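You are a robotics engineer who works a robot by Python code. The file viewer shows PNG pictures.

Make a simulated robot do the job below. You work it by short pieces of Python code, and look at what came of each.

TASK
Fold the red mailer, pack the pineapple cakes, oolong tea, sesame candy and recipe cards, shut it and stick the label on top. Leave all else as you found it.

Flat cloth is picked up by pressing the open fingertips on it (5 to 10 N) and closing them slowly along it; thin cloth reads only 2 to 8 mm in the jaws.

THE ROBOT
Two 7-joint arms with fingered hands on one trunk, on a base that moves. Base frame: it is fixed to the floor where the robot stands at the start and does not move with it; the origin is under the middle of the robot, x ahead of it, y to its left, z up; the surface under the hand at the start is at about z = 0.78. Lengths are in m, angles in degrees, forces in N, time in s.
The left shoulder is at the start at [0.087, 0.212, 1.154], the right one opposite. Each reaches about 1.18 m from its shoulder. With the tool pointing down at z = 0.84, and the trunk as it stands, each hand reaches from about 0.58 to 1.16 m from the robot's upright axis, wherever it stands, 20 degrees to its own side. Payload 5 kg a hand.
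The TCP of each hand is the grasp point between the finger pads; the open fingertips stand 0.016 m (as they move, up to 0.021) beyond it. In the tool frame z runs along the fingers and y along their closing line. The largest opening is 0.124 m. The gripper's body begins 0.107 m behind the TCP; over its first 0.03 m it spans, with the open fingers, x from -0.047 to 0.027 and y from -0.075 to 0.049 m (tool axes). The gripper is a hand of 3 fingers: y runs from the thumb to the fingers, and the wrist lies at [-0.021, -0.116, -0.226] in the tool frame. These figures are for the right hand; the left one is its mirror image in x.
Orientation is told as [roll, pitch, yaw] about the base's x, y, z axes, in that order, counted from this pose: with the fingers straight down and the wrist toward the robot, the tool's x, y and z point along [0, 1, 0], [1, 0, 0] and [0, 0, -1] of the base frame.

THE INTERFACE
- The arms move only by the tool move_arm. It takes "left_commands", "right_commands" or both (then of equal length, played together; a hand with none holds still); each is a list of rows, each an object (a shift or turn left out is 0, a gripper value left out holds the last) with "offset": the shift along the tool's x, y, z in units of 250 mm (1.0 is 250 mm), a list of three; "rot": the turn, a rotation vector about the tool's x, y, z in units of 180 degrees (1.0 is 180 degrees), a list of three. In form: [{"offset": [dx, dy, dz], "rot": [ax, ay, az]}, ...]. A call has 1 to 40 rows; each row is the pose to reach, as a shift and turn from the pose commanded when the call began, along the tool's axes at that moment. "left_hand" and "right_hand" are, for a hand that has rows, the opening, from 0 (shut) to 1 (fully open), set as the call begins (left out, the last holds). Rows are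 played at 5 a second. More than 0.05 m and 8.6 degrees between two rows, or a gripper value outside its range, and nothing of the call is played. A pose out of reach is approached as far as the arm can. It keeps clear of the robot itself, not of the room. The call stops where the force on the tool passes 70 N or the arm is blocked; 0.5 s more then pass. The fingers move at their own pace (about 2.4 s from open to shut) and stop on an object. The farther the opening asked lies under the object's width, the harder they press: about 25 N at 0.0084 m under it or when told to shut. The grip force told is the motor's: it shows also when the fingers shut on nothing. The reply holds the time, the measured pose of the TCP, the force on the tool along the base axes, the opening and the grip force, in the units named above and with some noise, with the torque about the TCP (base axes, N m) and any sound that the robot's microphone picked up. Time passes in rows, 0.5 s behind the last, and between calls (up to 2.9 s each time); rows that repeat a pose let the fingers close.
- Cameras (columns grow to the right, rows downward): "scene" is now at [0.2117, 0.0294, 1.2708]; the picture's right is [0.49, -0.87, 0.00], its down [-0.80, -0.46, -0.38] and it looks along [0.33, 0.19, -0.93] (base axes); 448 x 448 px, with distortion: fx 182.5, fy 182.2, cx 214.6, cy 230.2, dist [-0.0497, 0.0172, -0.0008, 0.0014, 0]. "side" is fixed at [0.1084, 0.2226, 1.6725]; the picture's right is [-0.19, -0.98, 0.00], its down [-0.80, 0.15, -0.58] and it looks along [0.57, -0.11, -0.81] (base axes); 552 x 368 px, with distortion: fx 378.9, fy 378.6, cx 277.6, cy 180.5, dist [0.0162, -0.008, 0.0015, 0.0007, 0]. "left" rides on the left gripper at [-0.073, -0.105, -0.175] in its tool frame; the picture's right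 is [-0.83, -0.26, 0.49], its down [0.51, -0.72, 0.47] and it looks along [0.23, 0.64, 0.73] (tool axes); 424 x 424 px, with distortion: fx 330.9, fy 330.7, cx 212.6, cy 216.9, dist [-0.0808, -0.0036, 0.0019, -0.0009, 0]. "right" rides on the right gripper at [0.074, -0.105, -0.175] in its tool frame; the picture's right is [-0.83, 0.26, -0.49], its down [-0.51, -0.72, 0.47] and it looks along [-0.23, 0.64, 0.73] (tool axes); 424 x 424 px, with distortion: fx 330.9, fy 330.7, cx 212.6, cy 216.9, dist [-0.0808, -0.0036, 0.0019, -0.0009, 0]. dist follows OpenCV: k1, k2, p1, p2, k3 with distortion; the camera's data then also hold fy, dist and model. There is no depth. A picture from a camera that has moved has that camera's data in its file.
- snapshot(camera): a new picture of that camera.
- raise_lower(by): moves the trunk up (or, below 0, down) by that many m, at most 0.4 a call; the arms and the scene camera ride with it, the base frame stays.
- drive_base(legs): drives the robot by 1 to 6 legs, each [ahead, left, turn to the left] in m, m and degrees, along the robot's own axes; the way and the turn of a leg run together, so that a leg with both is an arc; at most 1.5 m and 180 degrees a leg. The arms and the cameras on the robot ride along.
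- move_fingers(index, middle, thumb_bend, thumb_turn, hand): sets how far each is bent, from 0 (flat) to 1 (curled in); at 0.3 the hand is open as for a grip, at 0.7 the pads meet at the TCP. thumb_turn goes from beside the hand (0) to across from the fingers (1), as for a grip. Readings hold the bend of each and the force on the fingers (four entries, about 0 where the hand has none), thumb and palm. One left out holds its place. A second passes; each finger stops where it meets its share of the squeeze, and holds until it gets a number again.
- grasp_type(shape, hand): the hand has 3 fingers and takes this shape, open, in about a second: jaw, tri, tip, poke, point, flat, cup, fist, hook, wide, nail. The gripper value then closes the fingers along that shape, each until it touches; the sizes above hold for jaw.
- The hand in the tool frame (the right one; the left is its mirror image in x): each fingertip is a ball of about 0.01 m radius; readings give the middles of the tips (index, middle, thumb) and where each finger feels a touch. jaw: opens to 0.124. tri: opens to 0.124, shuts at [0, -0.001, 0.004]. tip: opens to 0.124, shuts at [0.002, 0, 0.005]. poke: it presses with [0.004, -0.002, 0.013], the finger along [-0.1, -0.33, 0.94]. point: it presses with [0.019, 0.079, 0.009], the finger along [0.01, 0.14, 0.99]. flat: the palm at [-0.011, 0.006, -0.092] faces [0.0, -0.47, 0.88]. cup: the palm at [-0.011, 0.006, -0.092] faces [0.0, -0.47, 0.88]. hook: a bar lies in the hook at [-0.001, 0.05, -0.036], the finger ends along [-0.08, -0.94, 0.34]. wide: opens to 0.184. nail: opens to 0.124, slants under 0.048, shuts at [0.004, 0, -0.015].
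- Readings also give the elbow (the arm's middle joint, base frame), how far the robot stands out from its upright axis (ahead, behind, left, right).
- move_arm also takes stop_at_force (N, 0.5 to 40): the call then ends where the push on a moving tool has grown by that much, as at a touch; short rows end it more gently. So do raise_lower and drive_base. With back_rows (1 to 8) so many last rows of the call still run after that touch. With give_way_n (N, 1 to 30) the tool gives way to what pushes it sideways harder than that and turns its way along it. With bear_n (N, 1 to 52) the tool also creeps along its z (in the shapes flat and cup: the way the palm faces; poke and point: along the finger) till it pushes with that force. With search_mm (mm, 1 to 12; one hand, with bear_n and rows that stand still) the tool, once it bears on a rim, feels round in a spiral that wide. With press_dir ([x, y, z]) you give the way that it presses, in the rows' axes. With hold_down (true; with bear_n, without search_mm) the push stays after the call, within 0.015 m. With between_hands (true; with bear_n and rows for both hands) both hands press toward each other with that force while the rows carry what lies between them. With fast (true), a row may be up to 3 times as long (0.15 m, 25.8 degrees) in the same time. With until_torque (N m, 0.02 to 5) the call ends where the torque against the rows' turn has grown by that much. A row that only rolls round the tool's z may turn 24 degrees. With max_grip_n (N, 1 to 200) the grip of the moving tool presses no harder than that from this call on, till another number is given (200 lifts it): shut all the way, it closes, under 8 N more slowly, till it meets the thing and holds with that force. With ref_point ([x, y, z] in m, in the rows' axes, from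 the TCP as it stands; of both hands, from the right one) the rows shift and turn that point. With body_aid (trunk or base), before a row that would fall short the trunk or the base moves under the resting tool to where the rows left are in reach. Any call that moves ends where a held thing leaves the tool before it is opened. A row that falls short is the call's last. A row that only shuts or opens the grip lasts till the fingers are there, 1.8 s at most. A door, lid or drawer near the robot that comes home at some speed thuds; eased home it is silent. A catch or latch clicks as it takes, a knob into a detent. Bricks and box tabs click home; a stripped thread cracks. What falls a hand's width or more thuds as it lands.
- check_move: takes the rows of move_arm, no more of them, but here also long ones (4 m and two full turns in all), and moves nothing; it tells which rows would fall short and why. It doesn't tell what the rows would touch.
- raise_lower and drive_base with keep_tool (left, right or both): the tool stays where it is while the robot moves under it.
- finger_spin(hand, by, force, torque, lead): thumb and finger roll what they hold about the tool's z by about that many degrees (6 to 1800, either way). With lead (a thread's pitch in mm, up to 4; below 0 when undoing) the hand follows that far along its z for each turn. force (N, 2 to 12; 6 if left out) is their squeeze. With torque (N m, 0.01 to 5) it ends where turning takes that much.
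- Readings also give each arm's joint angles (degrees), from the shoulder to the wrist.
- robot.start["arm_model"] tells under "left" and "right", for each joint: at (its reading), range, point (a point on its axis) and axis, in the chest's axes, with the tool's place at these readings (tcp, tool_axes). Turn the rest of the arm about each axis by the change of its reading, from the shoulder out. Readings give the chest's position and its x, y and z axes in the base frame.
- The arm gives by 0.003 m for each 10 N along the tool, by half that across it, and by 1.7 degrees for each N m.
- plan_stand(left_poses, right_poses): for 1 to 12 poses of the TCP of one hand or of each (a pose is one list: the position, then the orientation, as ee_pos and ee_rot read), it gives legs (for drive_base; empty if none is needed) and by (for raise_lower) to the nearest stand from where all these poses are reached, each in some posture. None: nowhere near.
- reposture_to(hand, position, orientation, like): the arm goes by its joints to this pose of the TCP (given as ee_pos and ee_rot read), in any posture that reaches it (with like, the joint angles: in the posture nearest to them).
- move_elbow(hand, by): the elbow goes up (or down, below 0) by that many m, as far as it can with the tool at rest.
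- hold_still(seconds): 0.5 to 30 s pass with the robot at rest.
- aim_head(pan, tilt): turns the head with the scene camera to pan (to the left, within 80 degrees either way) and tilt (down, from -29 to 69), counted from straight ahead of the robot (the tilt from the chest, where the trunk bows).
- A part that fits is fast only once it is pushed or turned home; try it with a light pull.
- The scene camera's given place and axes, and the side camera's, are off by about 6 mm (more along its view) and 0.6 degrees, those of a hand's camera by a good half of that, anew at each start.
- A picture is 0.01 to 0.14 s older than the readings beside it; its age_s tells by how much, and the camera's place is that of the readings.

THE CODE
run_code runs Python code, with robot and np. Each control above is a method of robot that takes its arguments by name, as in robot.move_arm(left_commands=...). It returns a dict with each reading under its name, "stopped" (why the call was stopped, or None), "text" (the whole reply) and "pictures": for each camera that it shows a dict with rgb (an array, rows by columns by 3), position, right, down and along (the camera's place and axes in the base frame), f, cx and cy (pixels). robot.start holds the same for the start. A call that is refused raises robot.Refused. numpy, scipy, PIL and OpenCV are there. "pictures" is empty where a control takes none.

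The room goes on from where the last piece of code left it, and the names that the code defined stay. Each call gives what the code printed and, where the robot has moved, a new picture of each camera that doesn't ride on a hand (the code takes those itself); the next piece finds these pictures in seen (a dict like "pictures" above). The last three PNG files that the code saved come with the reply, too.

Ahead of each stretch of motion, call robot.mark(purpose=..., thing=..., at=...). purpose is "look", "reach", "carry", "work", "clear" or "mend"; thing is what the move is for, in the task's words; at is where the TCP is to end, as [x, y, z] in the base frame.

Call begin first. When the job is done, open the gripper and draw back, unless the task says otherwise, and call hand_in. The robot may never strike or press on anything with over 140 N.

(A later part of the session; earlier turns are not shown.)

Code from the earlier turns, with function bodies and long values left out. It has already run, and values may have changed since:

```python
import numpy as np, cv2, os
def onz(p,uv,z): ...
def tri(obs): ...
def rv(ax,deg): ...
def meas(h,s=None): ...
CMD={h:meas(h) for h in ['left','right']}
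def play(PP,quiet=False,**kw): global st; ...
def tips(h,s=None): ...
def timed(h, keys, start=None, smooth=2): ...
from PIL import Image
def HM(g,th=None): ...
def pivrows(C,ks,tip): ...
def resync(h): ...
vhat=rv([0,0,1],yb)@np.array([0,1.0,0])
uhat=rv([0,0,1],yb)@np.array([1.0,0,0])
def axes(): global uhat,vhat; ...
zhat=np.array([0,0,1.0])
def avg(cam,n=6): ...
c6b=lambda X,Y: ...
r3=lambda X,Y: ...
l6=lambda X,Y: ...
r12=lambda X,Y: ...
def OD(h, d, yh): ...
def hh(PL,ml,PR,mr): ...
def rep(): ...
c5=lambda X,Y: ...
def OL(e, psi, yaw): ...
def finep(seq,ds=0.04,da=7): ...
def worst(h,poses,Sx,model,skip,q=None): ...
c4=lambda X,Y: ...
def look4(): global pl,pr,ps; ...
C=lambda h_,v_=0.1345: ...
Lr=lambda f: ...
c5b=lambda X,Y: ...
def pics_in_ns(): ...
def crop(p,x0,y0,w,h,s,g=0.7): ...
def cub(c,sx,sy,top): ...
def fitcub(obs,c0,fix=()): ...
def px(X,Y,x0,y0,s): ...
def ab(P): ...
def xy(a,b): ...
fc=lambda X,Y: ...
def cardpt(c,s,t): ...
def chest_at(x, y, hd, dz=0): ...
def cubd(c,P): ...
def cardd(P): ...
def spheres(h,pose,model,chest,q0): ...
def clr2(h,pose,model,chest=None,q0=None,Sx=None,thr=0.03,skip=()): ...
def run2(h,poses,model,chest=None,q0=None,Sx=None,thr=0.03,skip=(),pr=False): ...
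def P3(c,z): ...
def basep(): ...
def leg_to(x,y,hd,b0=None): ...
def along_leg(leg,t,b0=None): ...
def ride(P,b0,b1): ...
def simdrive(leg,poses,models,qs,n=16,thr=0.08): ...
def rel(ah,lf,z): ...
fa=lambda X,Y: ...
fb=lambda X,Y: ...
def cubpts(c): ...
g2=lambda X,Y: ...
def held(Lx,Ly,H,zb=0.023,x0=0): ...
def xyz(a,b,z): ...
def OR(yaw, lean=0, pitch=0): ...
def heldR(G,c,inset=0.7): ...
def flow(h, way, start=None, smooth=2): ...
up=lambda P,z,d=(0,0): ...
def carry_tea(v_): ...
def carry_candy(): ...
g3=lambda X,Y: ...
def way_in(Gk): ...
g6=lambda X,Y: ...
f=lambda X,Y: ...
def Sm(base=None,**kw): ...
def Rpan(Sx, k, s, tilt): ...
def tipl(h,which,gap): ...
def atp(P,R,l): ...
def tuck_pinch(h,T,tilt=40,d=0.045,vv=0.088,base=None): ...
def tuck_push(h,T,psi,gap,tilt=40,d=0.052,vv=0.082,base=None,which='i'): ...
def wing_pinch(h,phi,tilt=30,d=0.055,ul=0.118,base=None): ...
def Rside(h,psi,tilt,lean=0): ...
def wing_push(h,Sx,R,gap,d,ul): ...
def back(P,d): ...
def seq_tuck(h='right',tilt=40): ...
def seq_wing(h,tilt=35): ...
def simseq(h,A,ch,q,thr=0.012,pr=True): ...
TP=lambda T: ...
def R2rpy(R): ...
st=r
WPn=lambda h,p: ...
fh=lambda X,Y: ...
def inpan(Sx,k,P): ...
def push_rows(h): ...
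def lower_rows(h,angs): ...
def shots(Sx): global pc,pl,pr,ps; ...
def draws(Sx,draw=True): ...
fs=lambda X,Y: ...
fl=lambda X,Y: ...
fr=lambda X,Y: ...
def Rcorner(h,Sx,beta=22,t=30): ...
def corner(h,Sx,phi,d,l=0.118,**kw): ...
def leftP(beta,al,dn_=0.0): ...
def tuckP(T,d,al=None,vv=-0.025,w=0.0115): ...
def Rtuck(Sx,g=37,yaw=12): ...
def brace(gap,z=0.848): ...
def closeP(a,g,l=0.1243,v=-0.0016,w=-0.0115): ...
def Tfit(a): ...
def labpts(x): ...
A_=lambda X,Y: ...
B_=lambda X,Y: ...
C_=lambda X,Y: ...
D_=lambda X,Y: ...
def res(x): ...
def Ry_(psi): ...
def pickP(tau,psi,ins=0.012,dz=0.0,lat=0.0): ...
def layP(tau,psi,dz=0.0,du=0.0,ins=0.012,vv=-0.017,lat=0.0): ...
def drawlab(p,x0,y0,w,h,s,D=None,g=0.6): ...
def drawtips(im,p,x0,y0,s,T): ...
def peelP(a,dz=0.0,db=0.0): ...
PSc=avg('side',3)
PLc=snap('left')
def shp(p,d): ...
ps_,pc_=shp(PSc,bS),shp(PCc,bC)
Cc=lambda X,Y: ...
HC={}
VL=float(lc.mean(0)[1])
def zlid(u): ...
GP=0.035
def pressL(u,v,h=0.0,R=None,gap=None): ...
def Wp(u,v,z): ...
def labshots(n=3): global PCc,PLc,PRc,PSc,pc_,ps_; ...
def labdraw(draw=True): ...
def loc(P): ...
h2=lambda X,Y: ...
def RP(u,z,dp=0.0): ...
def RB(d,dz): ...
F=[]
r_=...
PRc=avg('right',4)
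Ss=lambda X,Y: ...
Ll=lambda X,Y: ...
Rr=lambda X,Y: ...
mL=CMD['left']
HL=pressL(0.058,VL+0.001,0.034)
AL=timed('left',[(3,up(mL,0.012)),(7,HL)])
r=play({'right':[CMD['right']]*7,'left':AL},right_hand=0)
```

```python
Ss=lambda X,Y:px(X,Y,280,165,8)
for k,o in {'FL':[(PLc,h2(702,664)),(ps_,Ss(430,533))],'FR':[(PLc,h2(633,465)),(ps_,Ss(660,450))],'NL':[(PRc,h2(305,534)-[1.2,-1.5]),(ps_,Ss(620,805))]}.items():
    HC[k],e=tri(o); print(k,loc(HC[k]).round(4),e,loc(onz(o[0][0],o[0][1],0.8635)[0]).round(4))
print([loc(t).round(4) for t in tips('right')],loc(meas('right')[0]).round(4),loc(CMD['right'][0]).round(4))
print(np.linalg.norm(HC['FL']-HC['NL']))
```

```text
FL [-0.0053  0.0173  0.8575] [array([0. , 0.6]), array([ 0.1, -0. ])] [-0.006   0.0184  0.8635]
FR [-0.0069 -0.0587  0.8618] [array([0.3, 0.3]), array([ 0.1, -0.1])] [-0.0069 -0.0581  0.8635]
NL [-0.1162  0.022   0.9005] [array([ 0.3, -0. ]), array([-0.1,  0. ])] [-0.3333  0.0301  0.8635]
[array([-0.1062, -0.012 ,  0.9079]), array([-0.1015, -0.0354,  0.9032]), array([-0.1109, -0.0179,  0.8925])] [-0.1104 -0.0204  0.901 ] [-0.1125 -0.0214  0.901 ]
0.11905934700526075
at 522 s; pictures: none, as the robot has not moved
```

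```python
R2_=rv([0,0,1],1.5)@CMD['right'][1]
def RP2(u,z,dp=0.0): return (Wp(u,-0.0232,z),rv(vhat,dp)@R2_)
AR=timed('right',[(3,RP2(-0.103,0.928,-4)),(6,RP2(-0.066,0.937,-4)),(8,RP2(-0.040,0.931,-4)),(10,RP2(-0.0335,0.922,-4)),(12,RP2(-0.039,0.9125,-3)),(14,RP2(-0.0437,0.904,-1.5)),(17,RP2(-0.047,0.897,0))],smooth=1)
HL2=pressL(0.036,VL+0.001,0.022)
AL=timed('left',[(3,pressL(0.066,VL,0.038)),(11,pressL(0.064,VL,0.038)),(14,pressL(0.05,VL,0.033)),(17,HL2)])
print(hh(up(HL2,-0.022),HM(GP),AR[-1],HM(0.014)))
robot.mark(purpose='mend',thing='label',at=[float(x) for x in AR[-1][0]])
r=play({'right':AR,'left':AL})
labshots(2); labdraw(True)
```

```text
(0.053, 'th1_3', 'idx0_0')
t 526.0 stopped: None
right pos [0.4678, -0.0386, 0.8955] rot [40.0, -69.5, -17.1] F [-1.0, -0.5, -0.2] T [0.01, 0.01, -0.01] gap 0.0001 gf 9.6 ff [5.2, 3.2, 0.0, 0.1, 6.9, 0.0] 
   q [12.4, 19.5, -36.2, 102.2, 64.7, 35.1, -41.3] elbow [-0.083, -0.4375, 0.8877]
left pos [0.5528, -0.0171, 0.9041] rot [-0.3, -0.2, -71.1] F [-0.1, 0.3, 0.4] T [0.02, 0.02, 0.03] gap 0.0354 gf 0.1 ff [0.0, 0.1, 0.1, 0.0, 0.0, 0.1] 
   q [60.3, 23.4, -47.0, 85.0, 69.5, -73.4, -37.4] elbow [0.1595, 0.3244, 1.0518]
  >> left joints allow a turn about the tool's z of: [140.0, -130.0]
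  >> right joints allow a turn about the tool's z of: [50.0, -290.0]
at 526 s; pictures: scene, side, a.png, b.png, c.png
```

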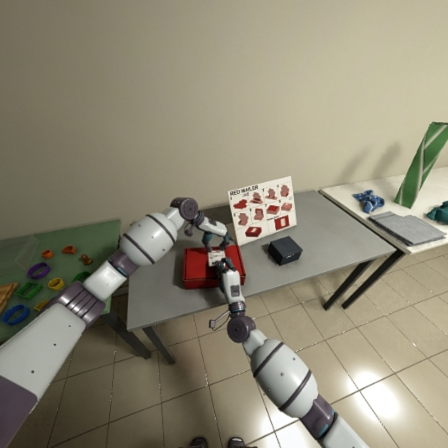

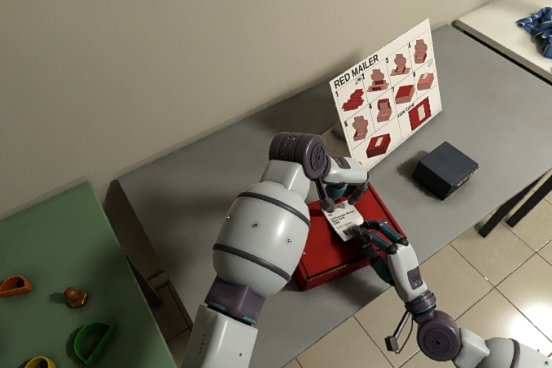

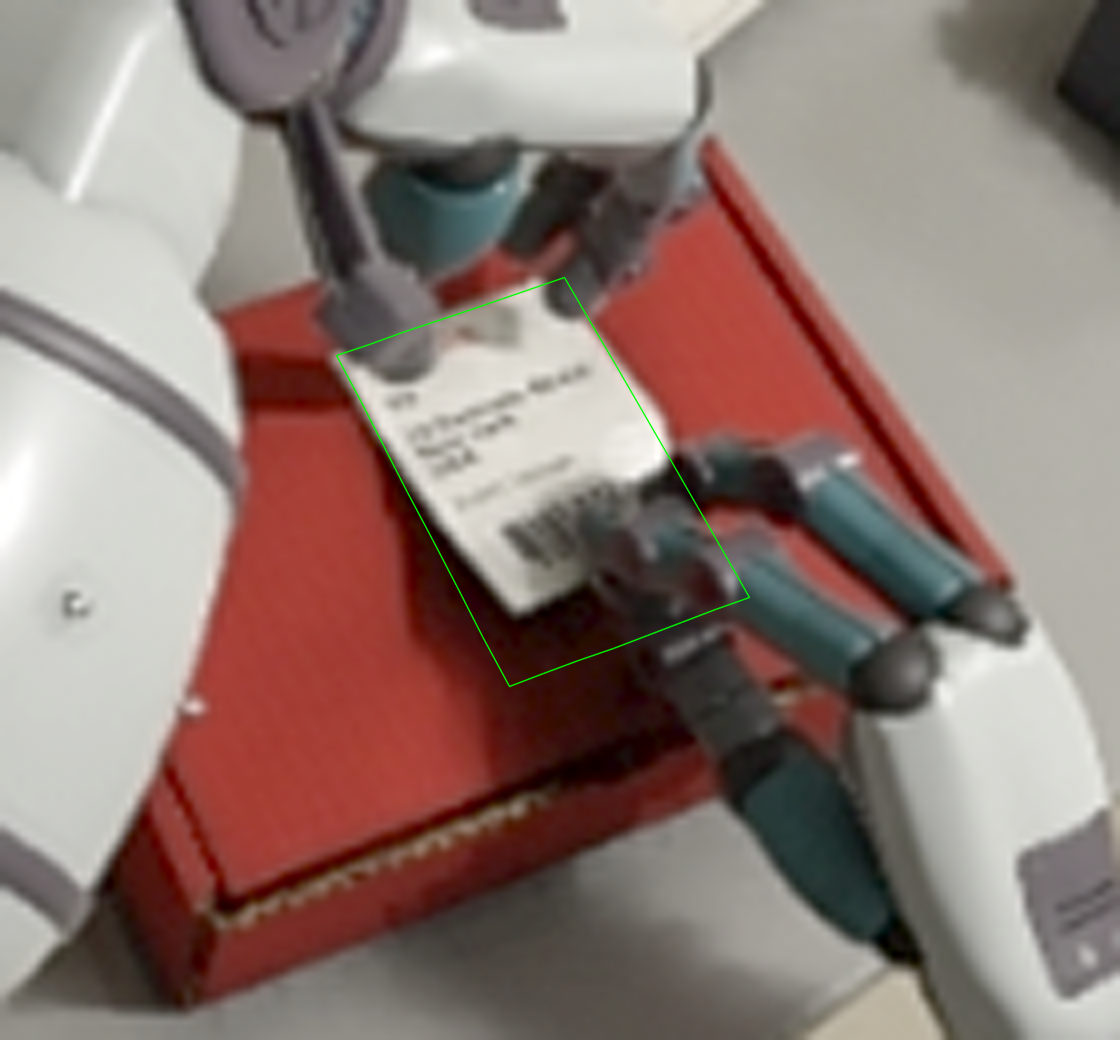

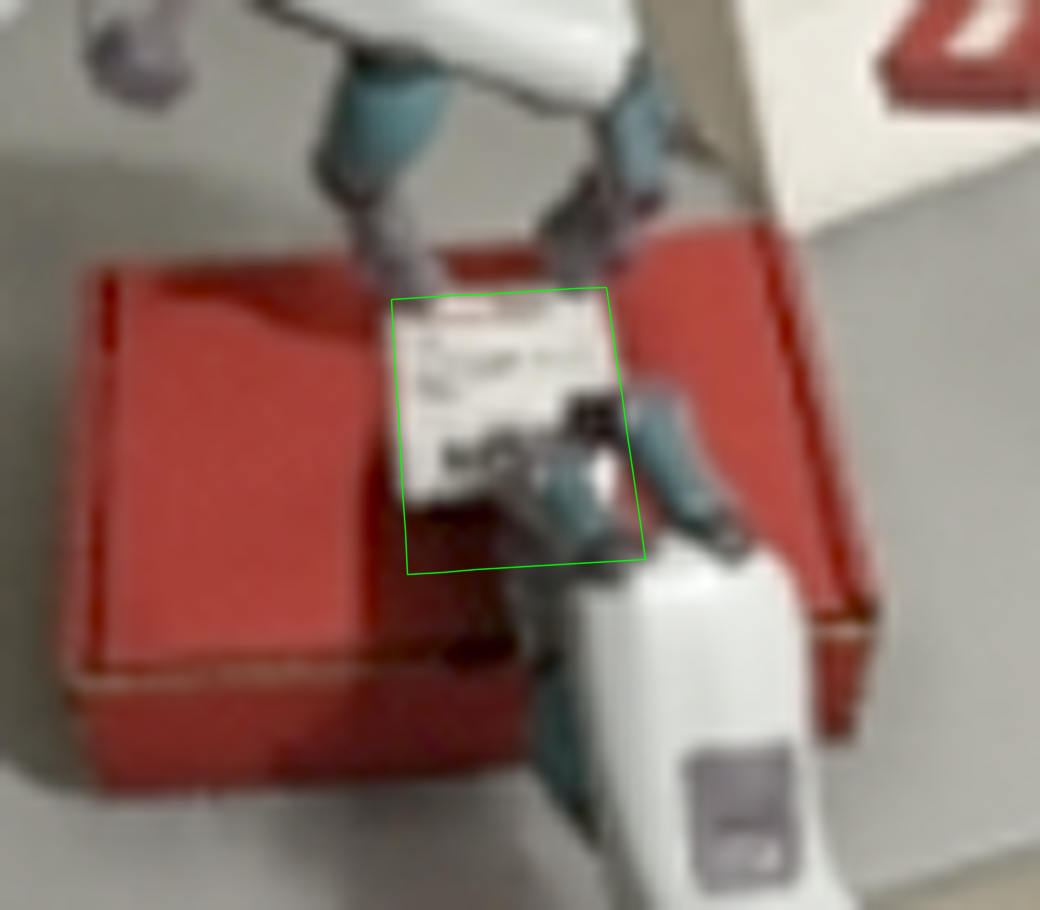

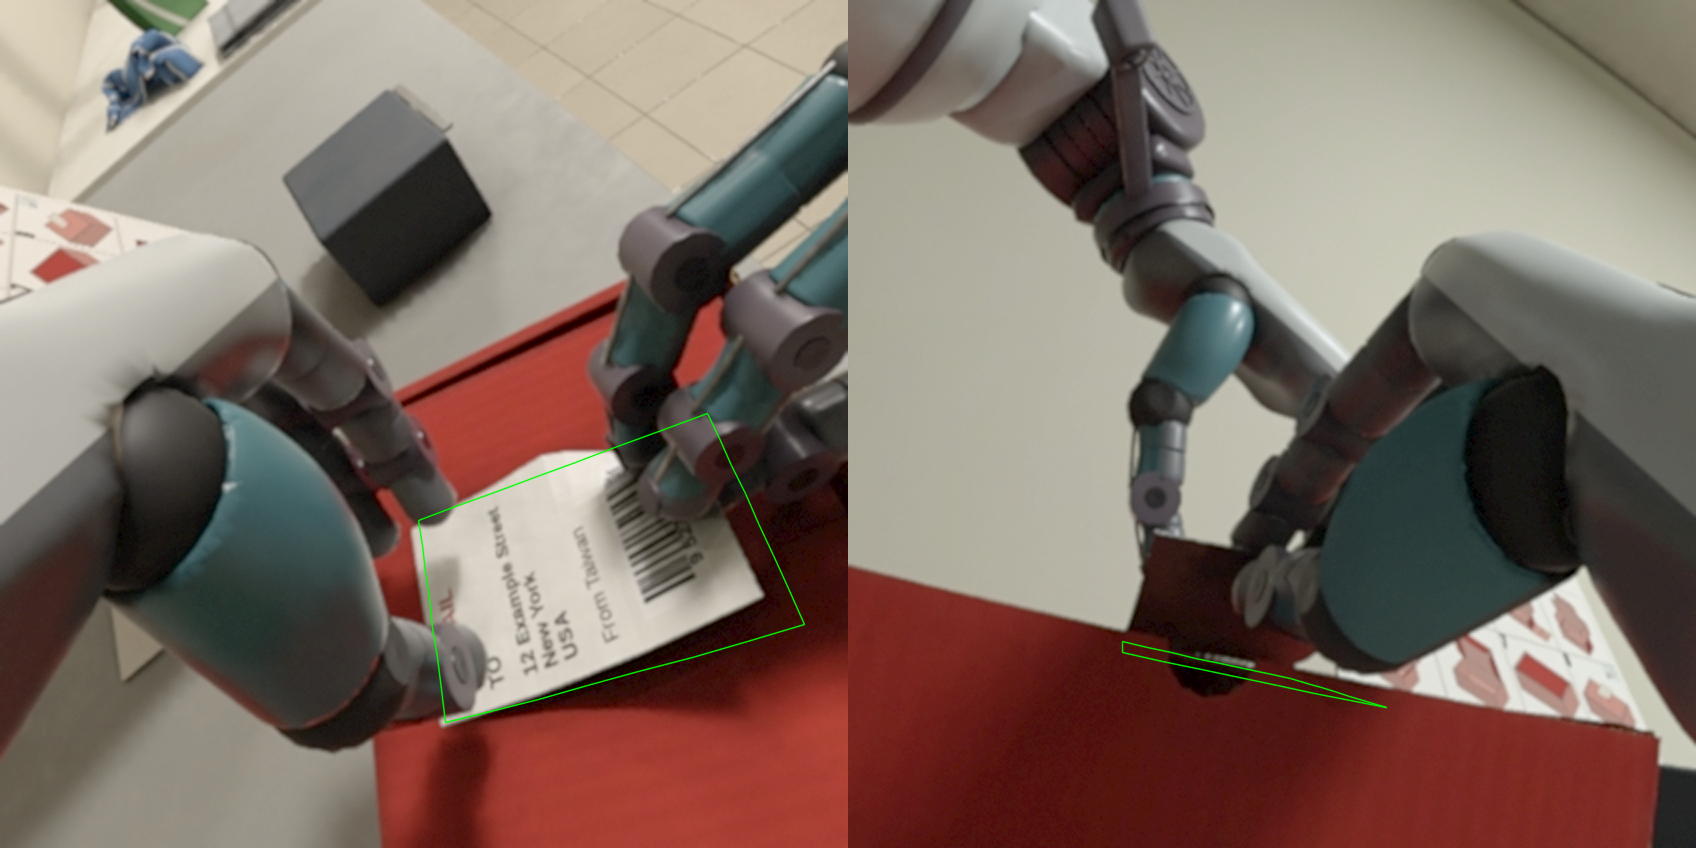

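```python
Pp=pressL(0.033,VL+0.002,0.0)
robot.mark(purpose='work',thing='label',at=[float(x) for x in Pp[0]])
r=play({'left':[up(Pp,0.015),up(Pp,0.009),up(Pp,0.005),up(Pp,0.003)]+[up(Pp,0.003)]*5},bear_n=13,hold_down=True)
print(st['left_finger forces'],[loc(t).round(4) for t in tips('left')],st.get('left_touch'),st['right_ft_force'],st['right_finger forces'])
labshots(2); labdraw(False)
```

```text
t 528.3 stopped: None
left pos [0.549, -0.018, 0.8798] rot [-0.1, -0.5, -71.2] F [-0.7, 0.5, 12.3] T [-0.01, 0.03, 0.01] gap 0.0322 gf 0.8 ff [4.0, 2.8, 0.1, 0.0, 5.2, 0.0] 
   q [58.7, 23.3, -47.2, 84.1, 69.0, -71.5, -39.0] elbow [0.1563, 0.3205, 1.0409]
  >> left joints allow a turn about the tool's z of: [140.0, -140.0]
[4.0, 2.8, 0.1, 0.0, 5.2, 0.0] [array([ 0.0329, -0.0428,  0.8753]), array([ 0.0554, -0.0414,  0.8761]), array([0.0326, 0.0026, 0.8776])] [[-0.0127, 0.023, 0.0161], [0.0161, 0.021, 0.015], [-0.0052, -0.0256, 0.0153]] [1.8, -0.6, -0.5] [5.0, 3.0, 0.0, 0.0, 7.2, 0.1]
at 528 s; pictures: scene, side, a.png, b.png, c.png
```

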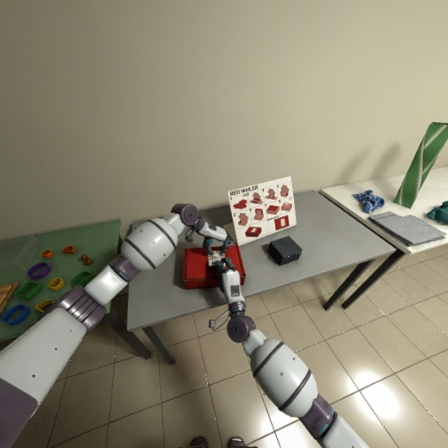

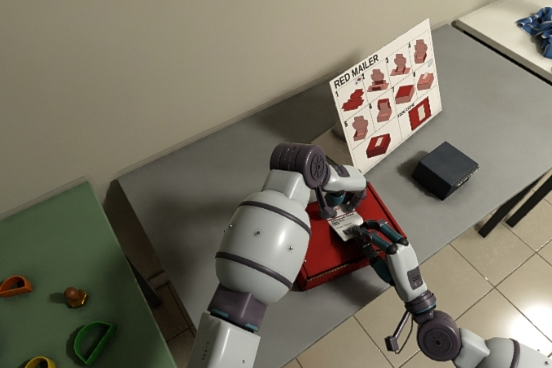

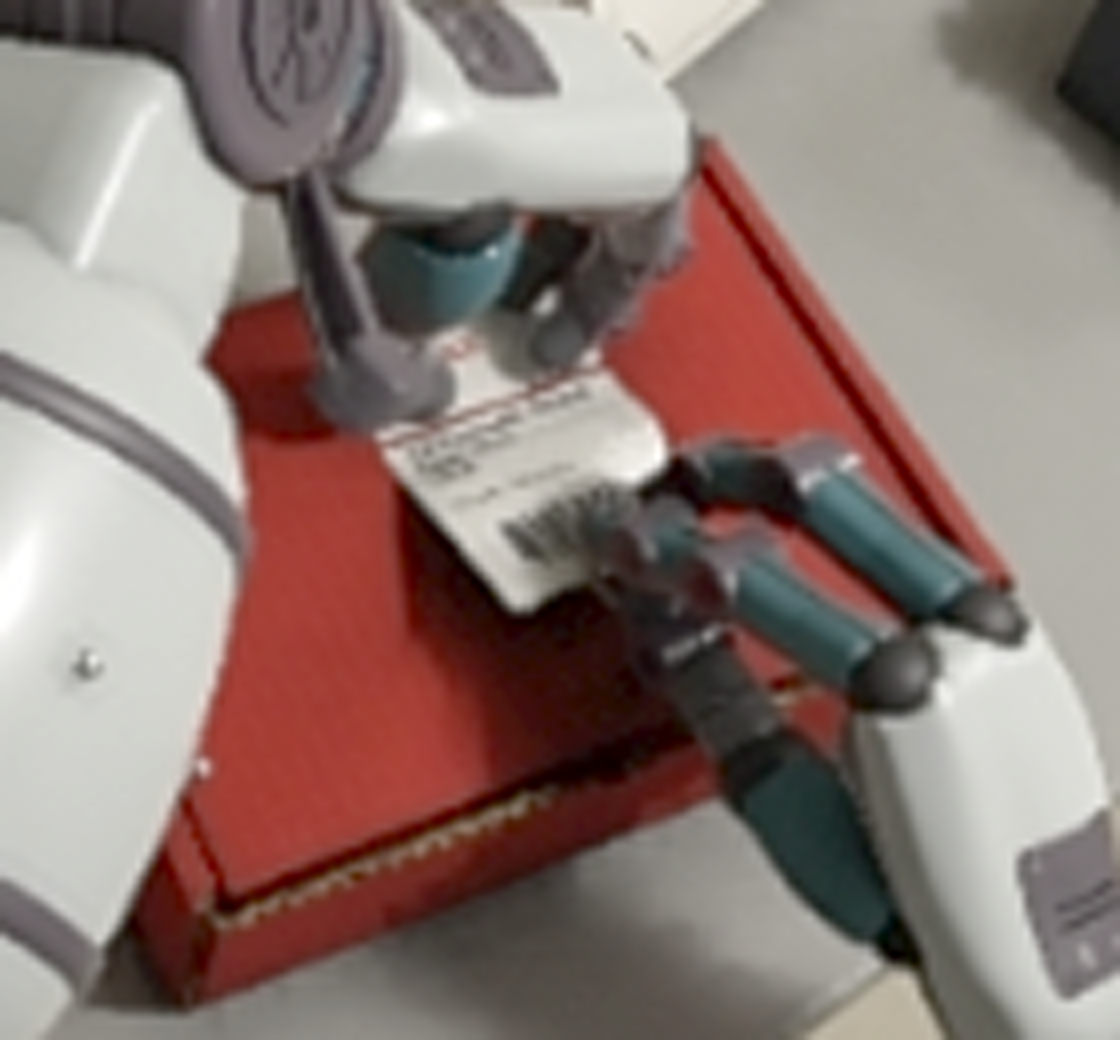

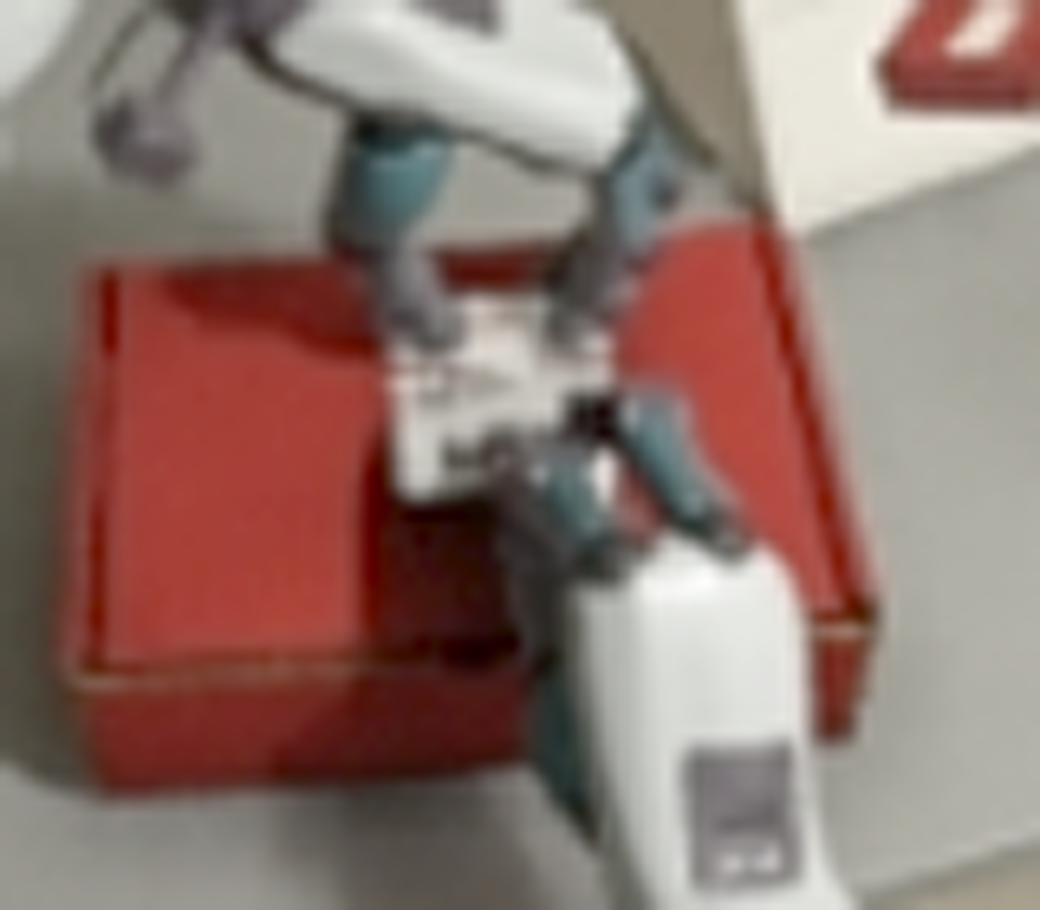

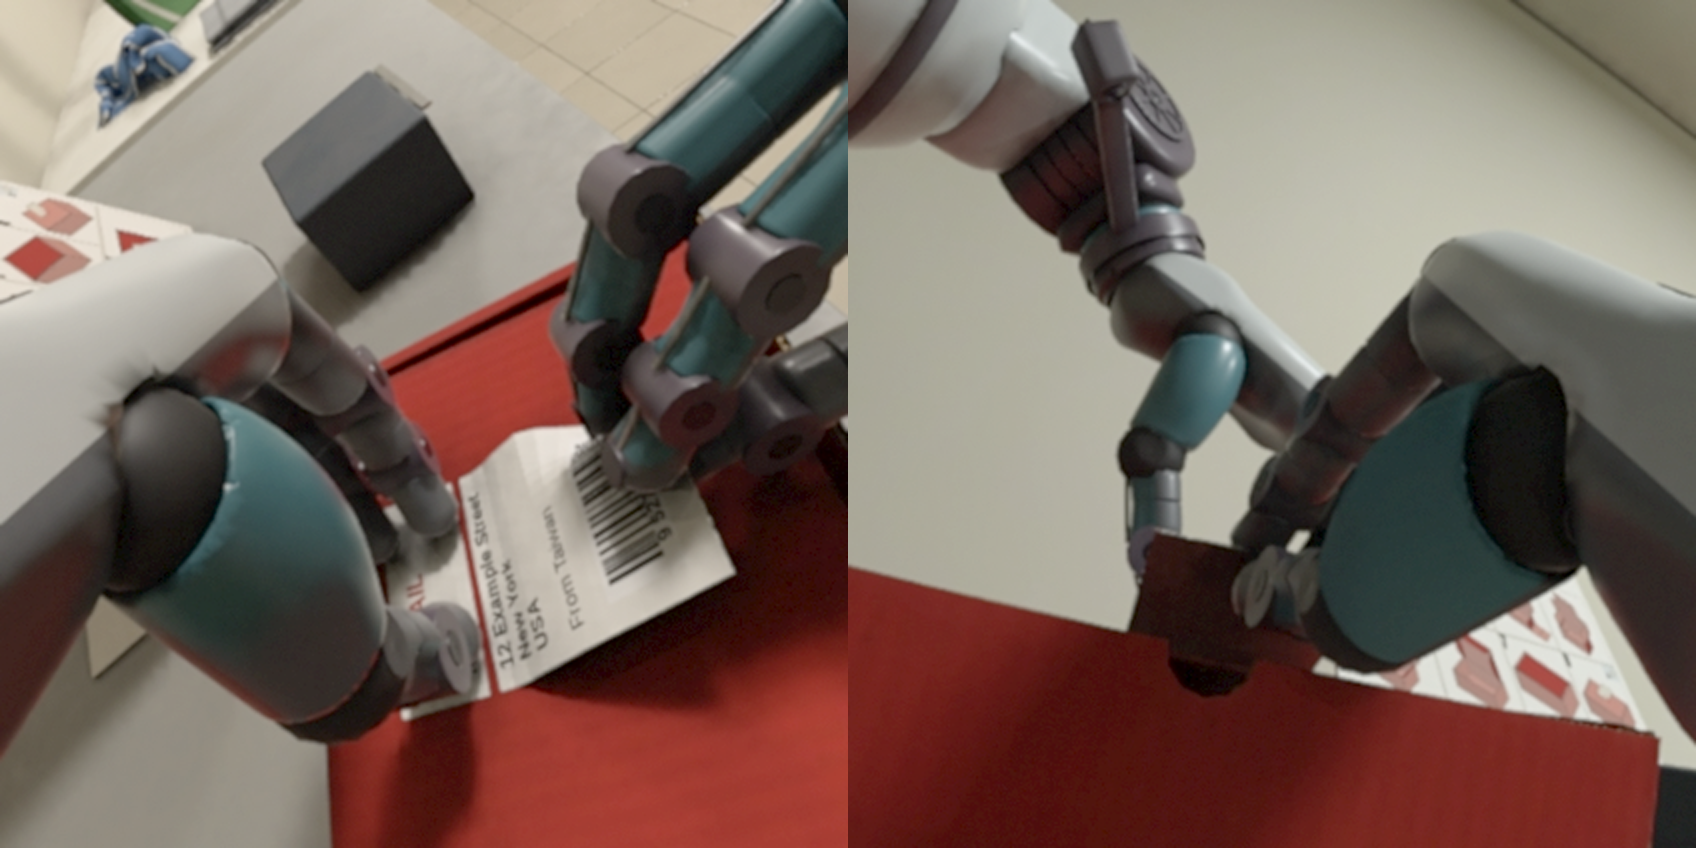

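```python
robot.mark(purpose='clear',thing='label',at=[float(x) for x in CMD['right'][0]])
r=play({'right':[CMD['right']]},right_hand=0.016/0.124)
print(st['left_finger forces'],[loc(t).round(4) for t in tips('left')],st['left_ft_force'])
print(st['right_finger forces'],[loc(t).round(4) for t in tips('right')],st.get('right_touch'),st['right_fingertips'])
labshots(2); labdraw(False)
```

```text
t 529.6 stopped: None
right pos [0.4684, -0.0379, 0.8987] rot [39.8, -69.4, -17.0] F [4.5, -0.5, 7.7] T [-0.09, 0.28, 0.03] gap 0.0164 gf 0.1 ff [0.0, 0.0, 0.0, 0.0, 9.0, 0.0] 
   q [12.4, 19.4, -35.8, 102.4, 65.2, 34.5, -41.8] elbow [-0.0819, -0.4395, 0.8889]
  >> right joints allow a turn about the tool's z of: [50.0, -290.0]
[1.8, 2.6, 0.1, 0.0, 9.2, 0.0] [array([ 0.032 , -0.045 ,  0.8757]), array([ 0.0553, -0.0418,  0.8763]), array([0.0338, 0.0028, 0.8767])] [0.9, -0.1, 12.7]
[0.0, 0.0, 0.0, 0.0, 9.0, 0.0] [array([-0.0387, -0.0169,  0.9157]), array([-0.0341, -0.0404,  0.91  ]), array([-0.0487, -0.0203,  0.8804])] [None, None, [-0.0009, -0.0463, -0.033]] [[0.0095, 0.017, 0.0038], [-0.0152, 0.0169, 0.004], [0.0001, -0.0186, 0.0032]]
at 530 s; pictures: scene, side, a.png, b.png, c.png
```

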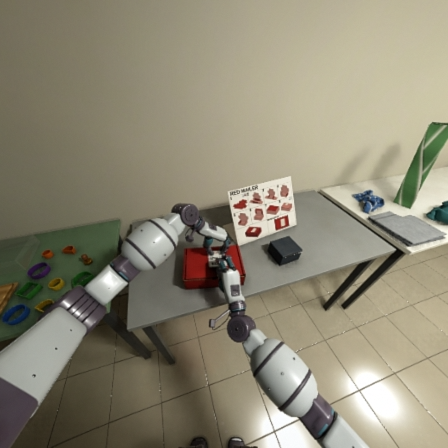

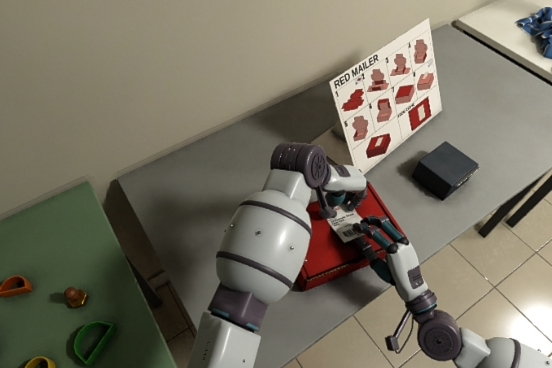

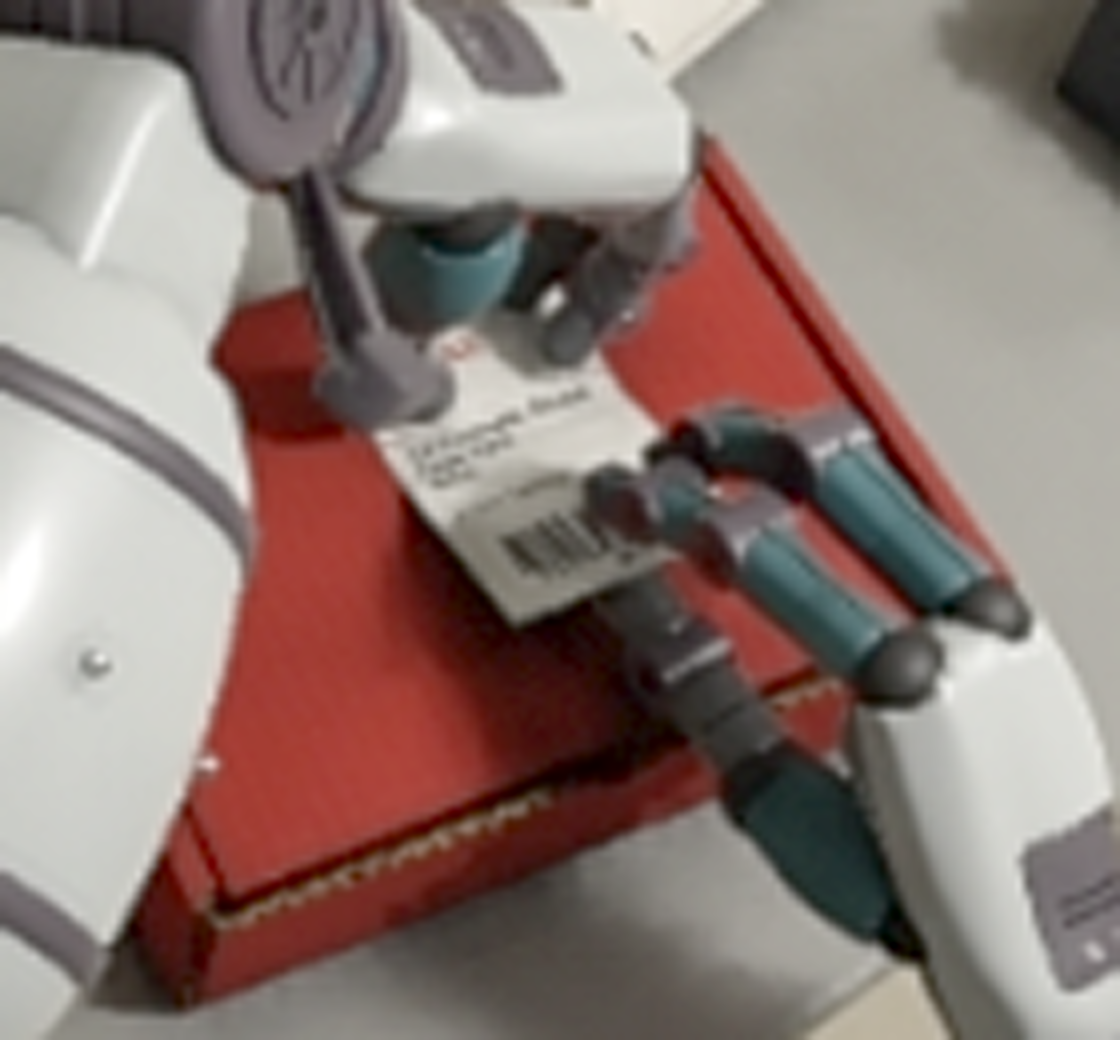

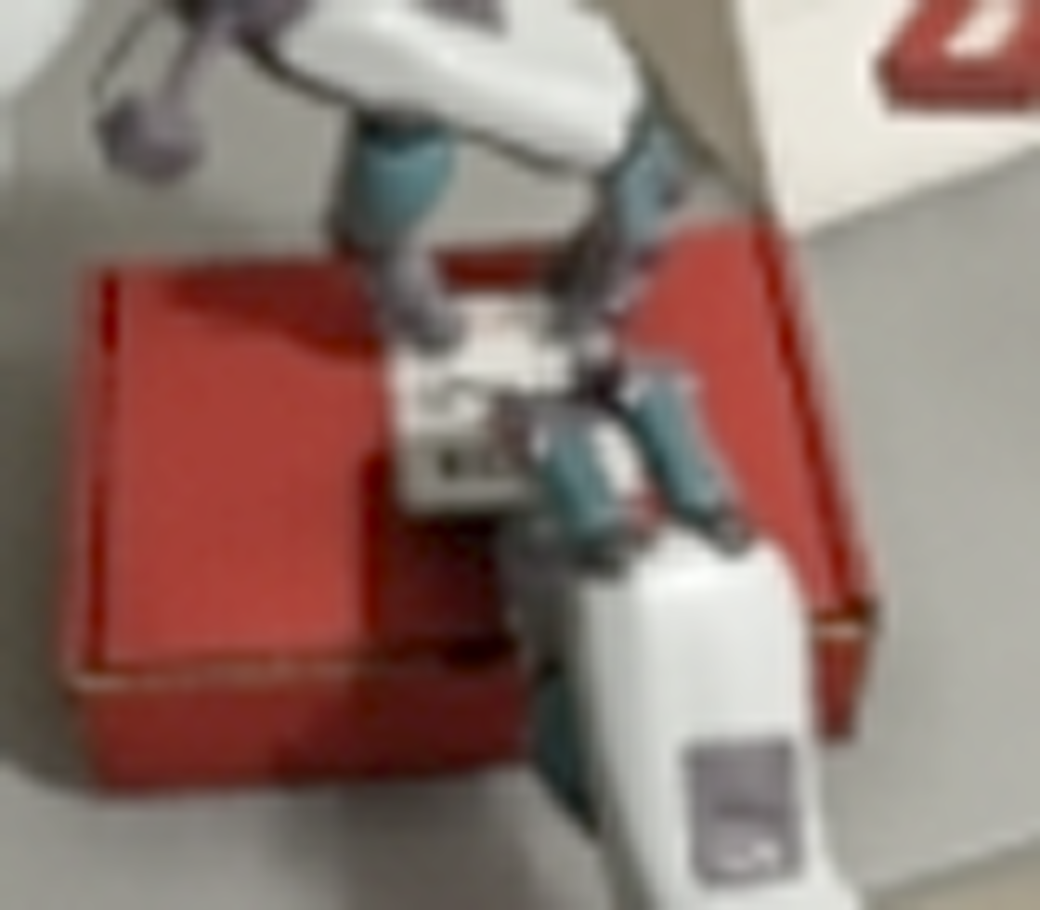

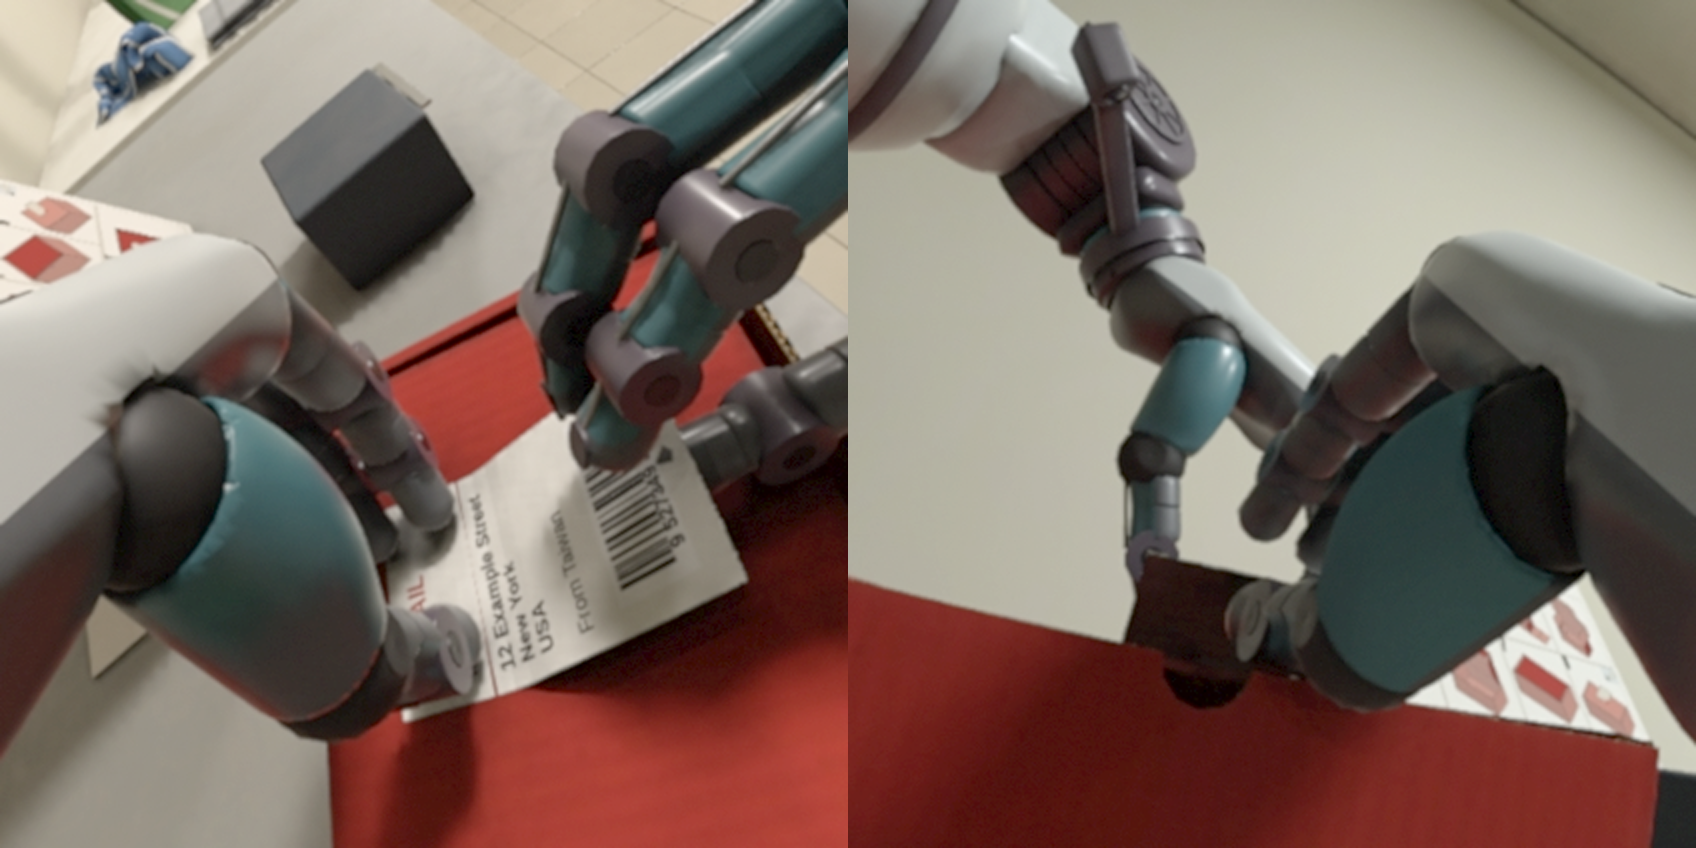

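```python
P0=CMD['right']
robot.mark(purpose='clear',thing='label',at=[float(x) for x in P0[0]-uhat*0.02+zhat*0.007])
r=play({'right':[up(P0,0.004),up(P0,0.007)]})
print(st['right_finger forces'],[loc(t).round(4) for t in tips('right')],st.get('right_touch'))
P0=CMD['right']
r=play({'right':[RB(0.002,0),RB(0.005,0),RB(0.009,0),RB(0.013,0)]},stop_at_force=3)
print(st['left_finger forces'],[loc(t).round(4) for t in tips('left')],st['left_ft_force'])
print(st['right_finger forces'],[loc(t).round(4) for t in tips('right')],st.get('right_touch'),st['right_fingertips'])
labshots(2); labdraw(False)
```

```text
t 530.5 stopped: None
right pos [0.4667, -0.0376, 0.9031] rot [39.9, -69.5, -17.1] F [0.3, -0.4, -0.2] T [-0.03, -0.02, -0.03] gap 0.0165 gf 0.0 ff [0.0, 0.1, 0.1, 0.0, 0.5, 0.1] 
   q [12.3, 19.7, -35.9, 103.4, 66.2, 34.4, -42.9] elbow [-0.0819, -0.4368, 0.8868]
  >> right joints allow a turn about the tool's z of: [40.0, -290.0]
[0.0, 0.1, 0.1, 0.0, 0.5, 0.1] [array([-0.0404, -0.0163,  0.9201]), array([-0.0357, -0.0399,  0.9144]), array([-0.0514, -0.0195,  0.8772])] [None, None, [0.0013, -0.0157, 0.0051]]
t 531.5 stopped: stopped in row 3 (right hand): the force on the tool changed by as much as was asked; the commanded pose now lies on the row's line, as far along as the tool got
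right pos [0.4669, -0.0374, 0.9029] rot [40.1, -69.6, -17.2] F [1.3, 0.9, -1.2] T [-0.03, -0.01, -0.03] gap 0.0152 gf 0.0 ff [0.0, 0.0, 0.0, 0.1, 0.4, 0.0] 
   q [12.3, 19.7, -36.0, 103.3, 66.0, 34.5, -42.7] elbow [-0.0819, -0.4368, 0.8868]
  >> right joints allow a turn about the tool's z of: [40.0, -290.0]
  >> stopped in row 3 (right hand): the force on the tool changed by as much as was asked; the commanded pose now lies on the row's line, as far along as the tool got
[1.9, 2.2, 0.1, 0.1, 9.2, 0.1] [array([ 0.033 , -0.0465,  0.8771]), array([ 0.0553, -0.0419,  0.8764]), array([0.0334, 0.0037, 0.8766])] [-0.4, -1.6, 13.2]
[0.0, 0.0, 0.0, 0.1, 0.4, 0.0] [array([-0.0402, -0.0161,  0.92  ]), array([-0.0355, -0.0397,  0.9143]), array([-0.0495, -0.0181,  0.8845])] [None, None, [0.0028, -0.009, 0.0048]] [[0.0095, 0.017, 0.0038], [-0.0152, 0.0169, 0.004], [0.0014, -0.0188, 0.0041]]
at 532 s; pictures: scene, side, a.png, b.png, c.png
```

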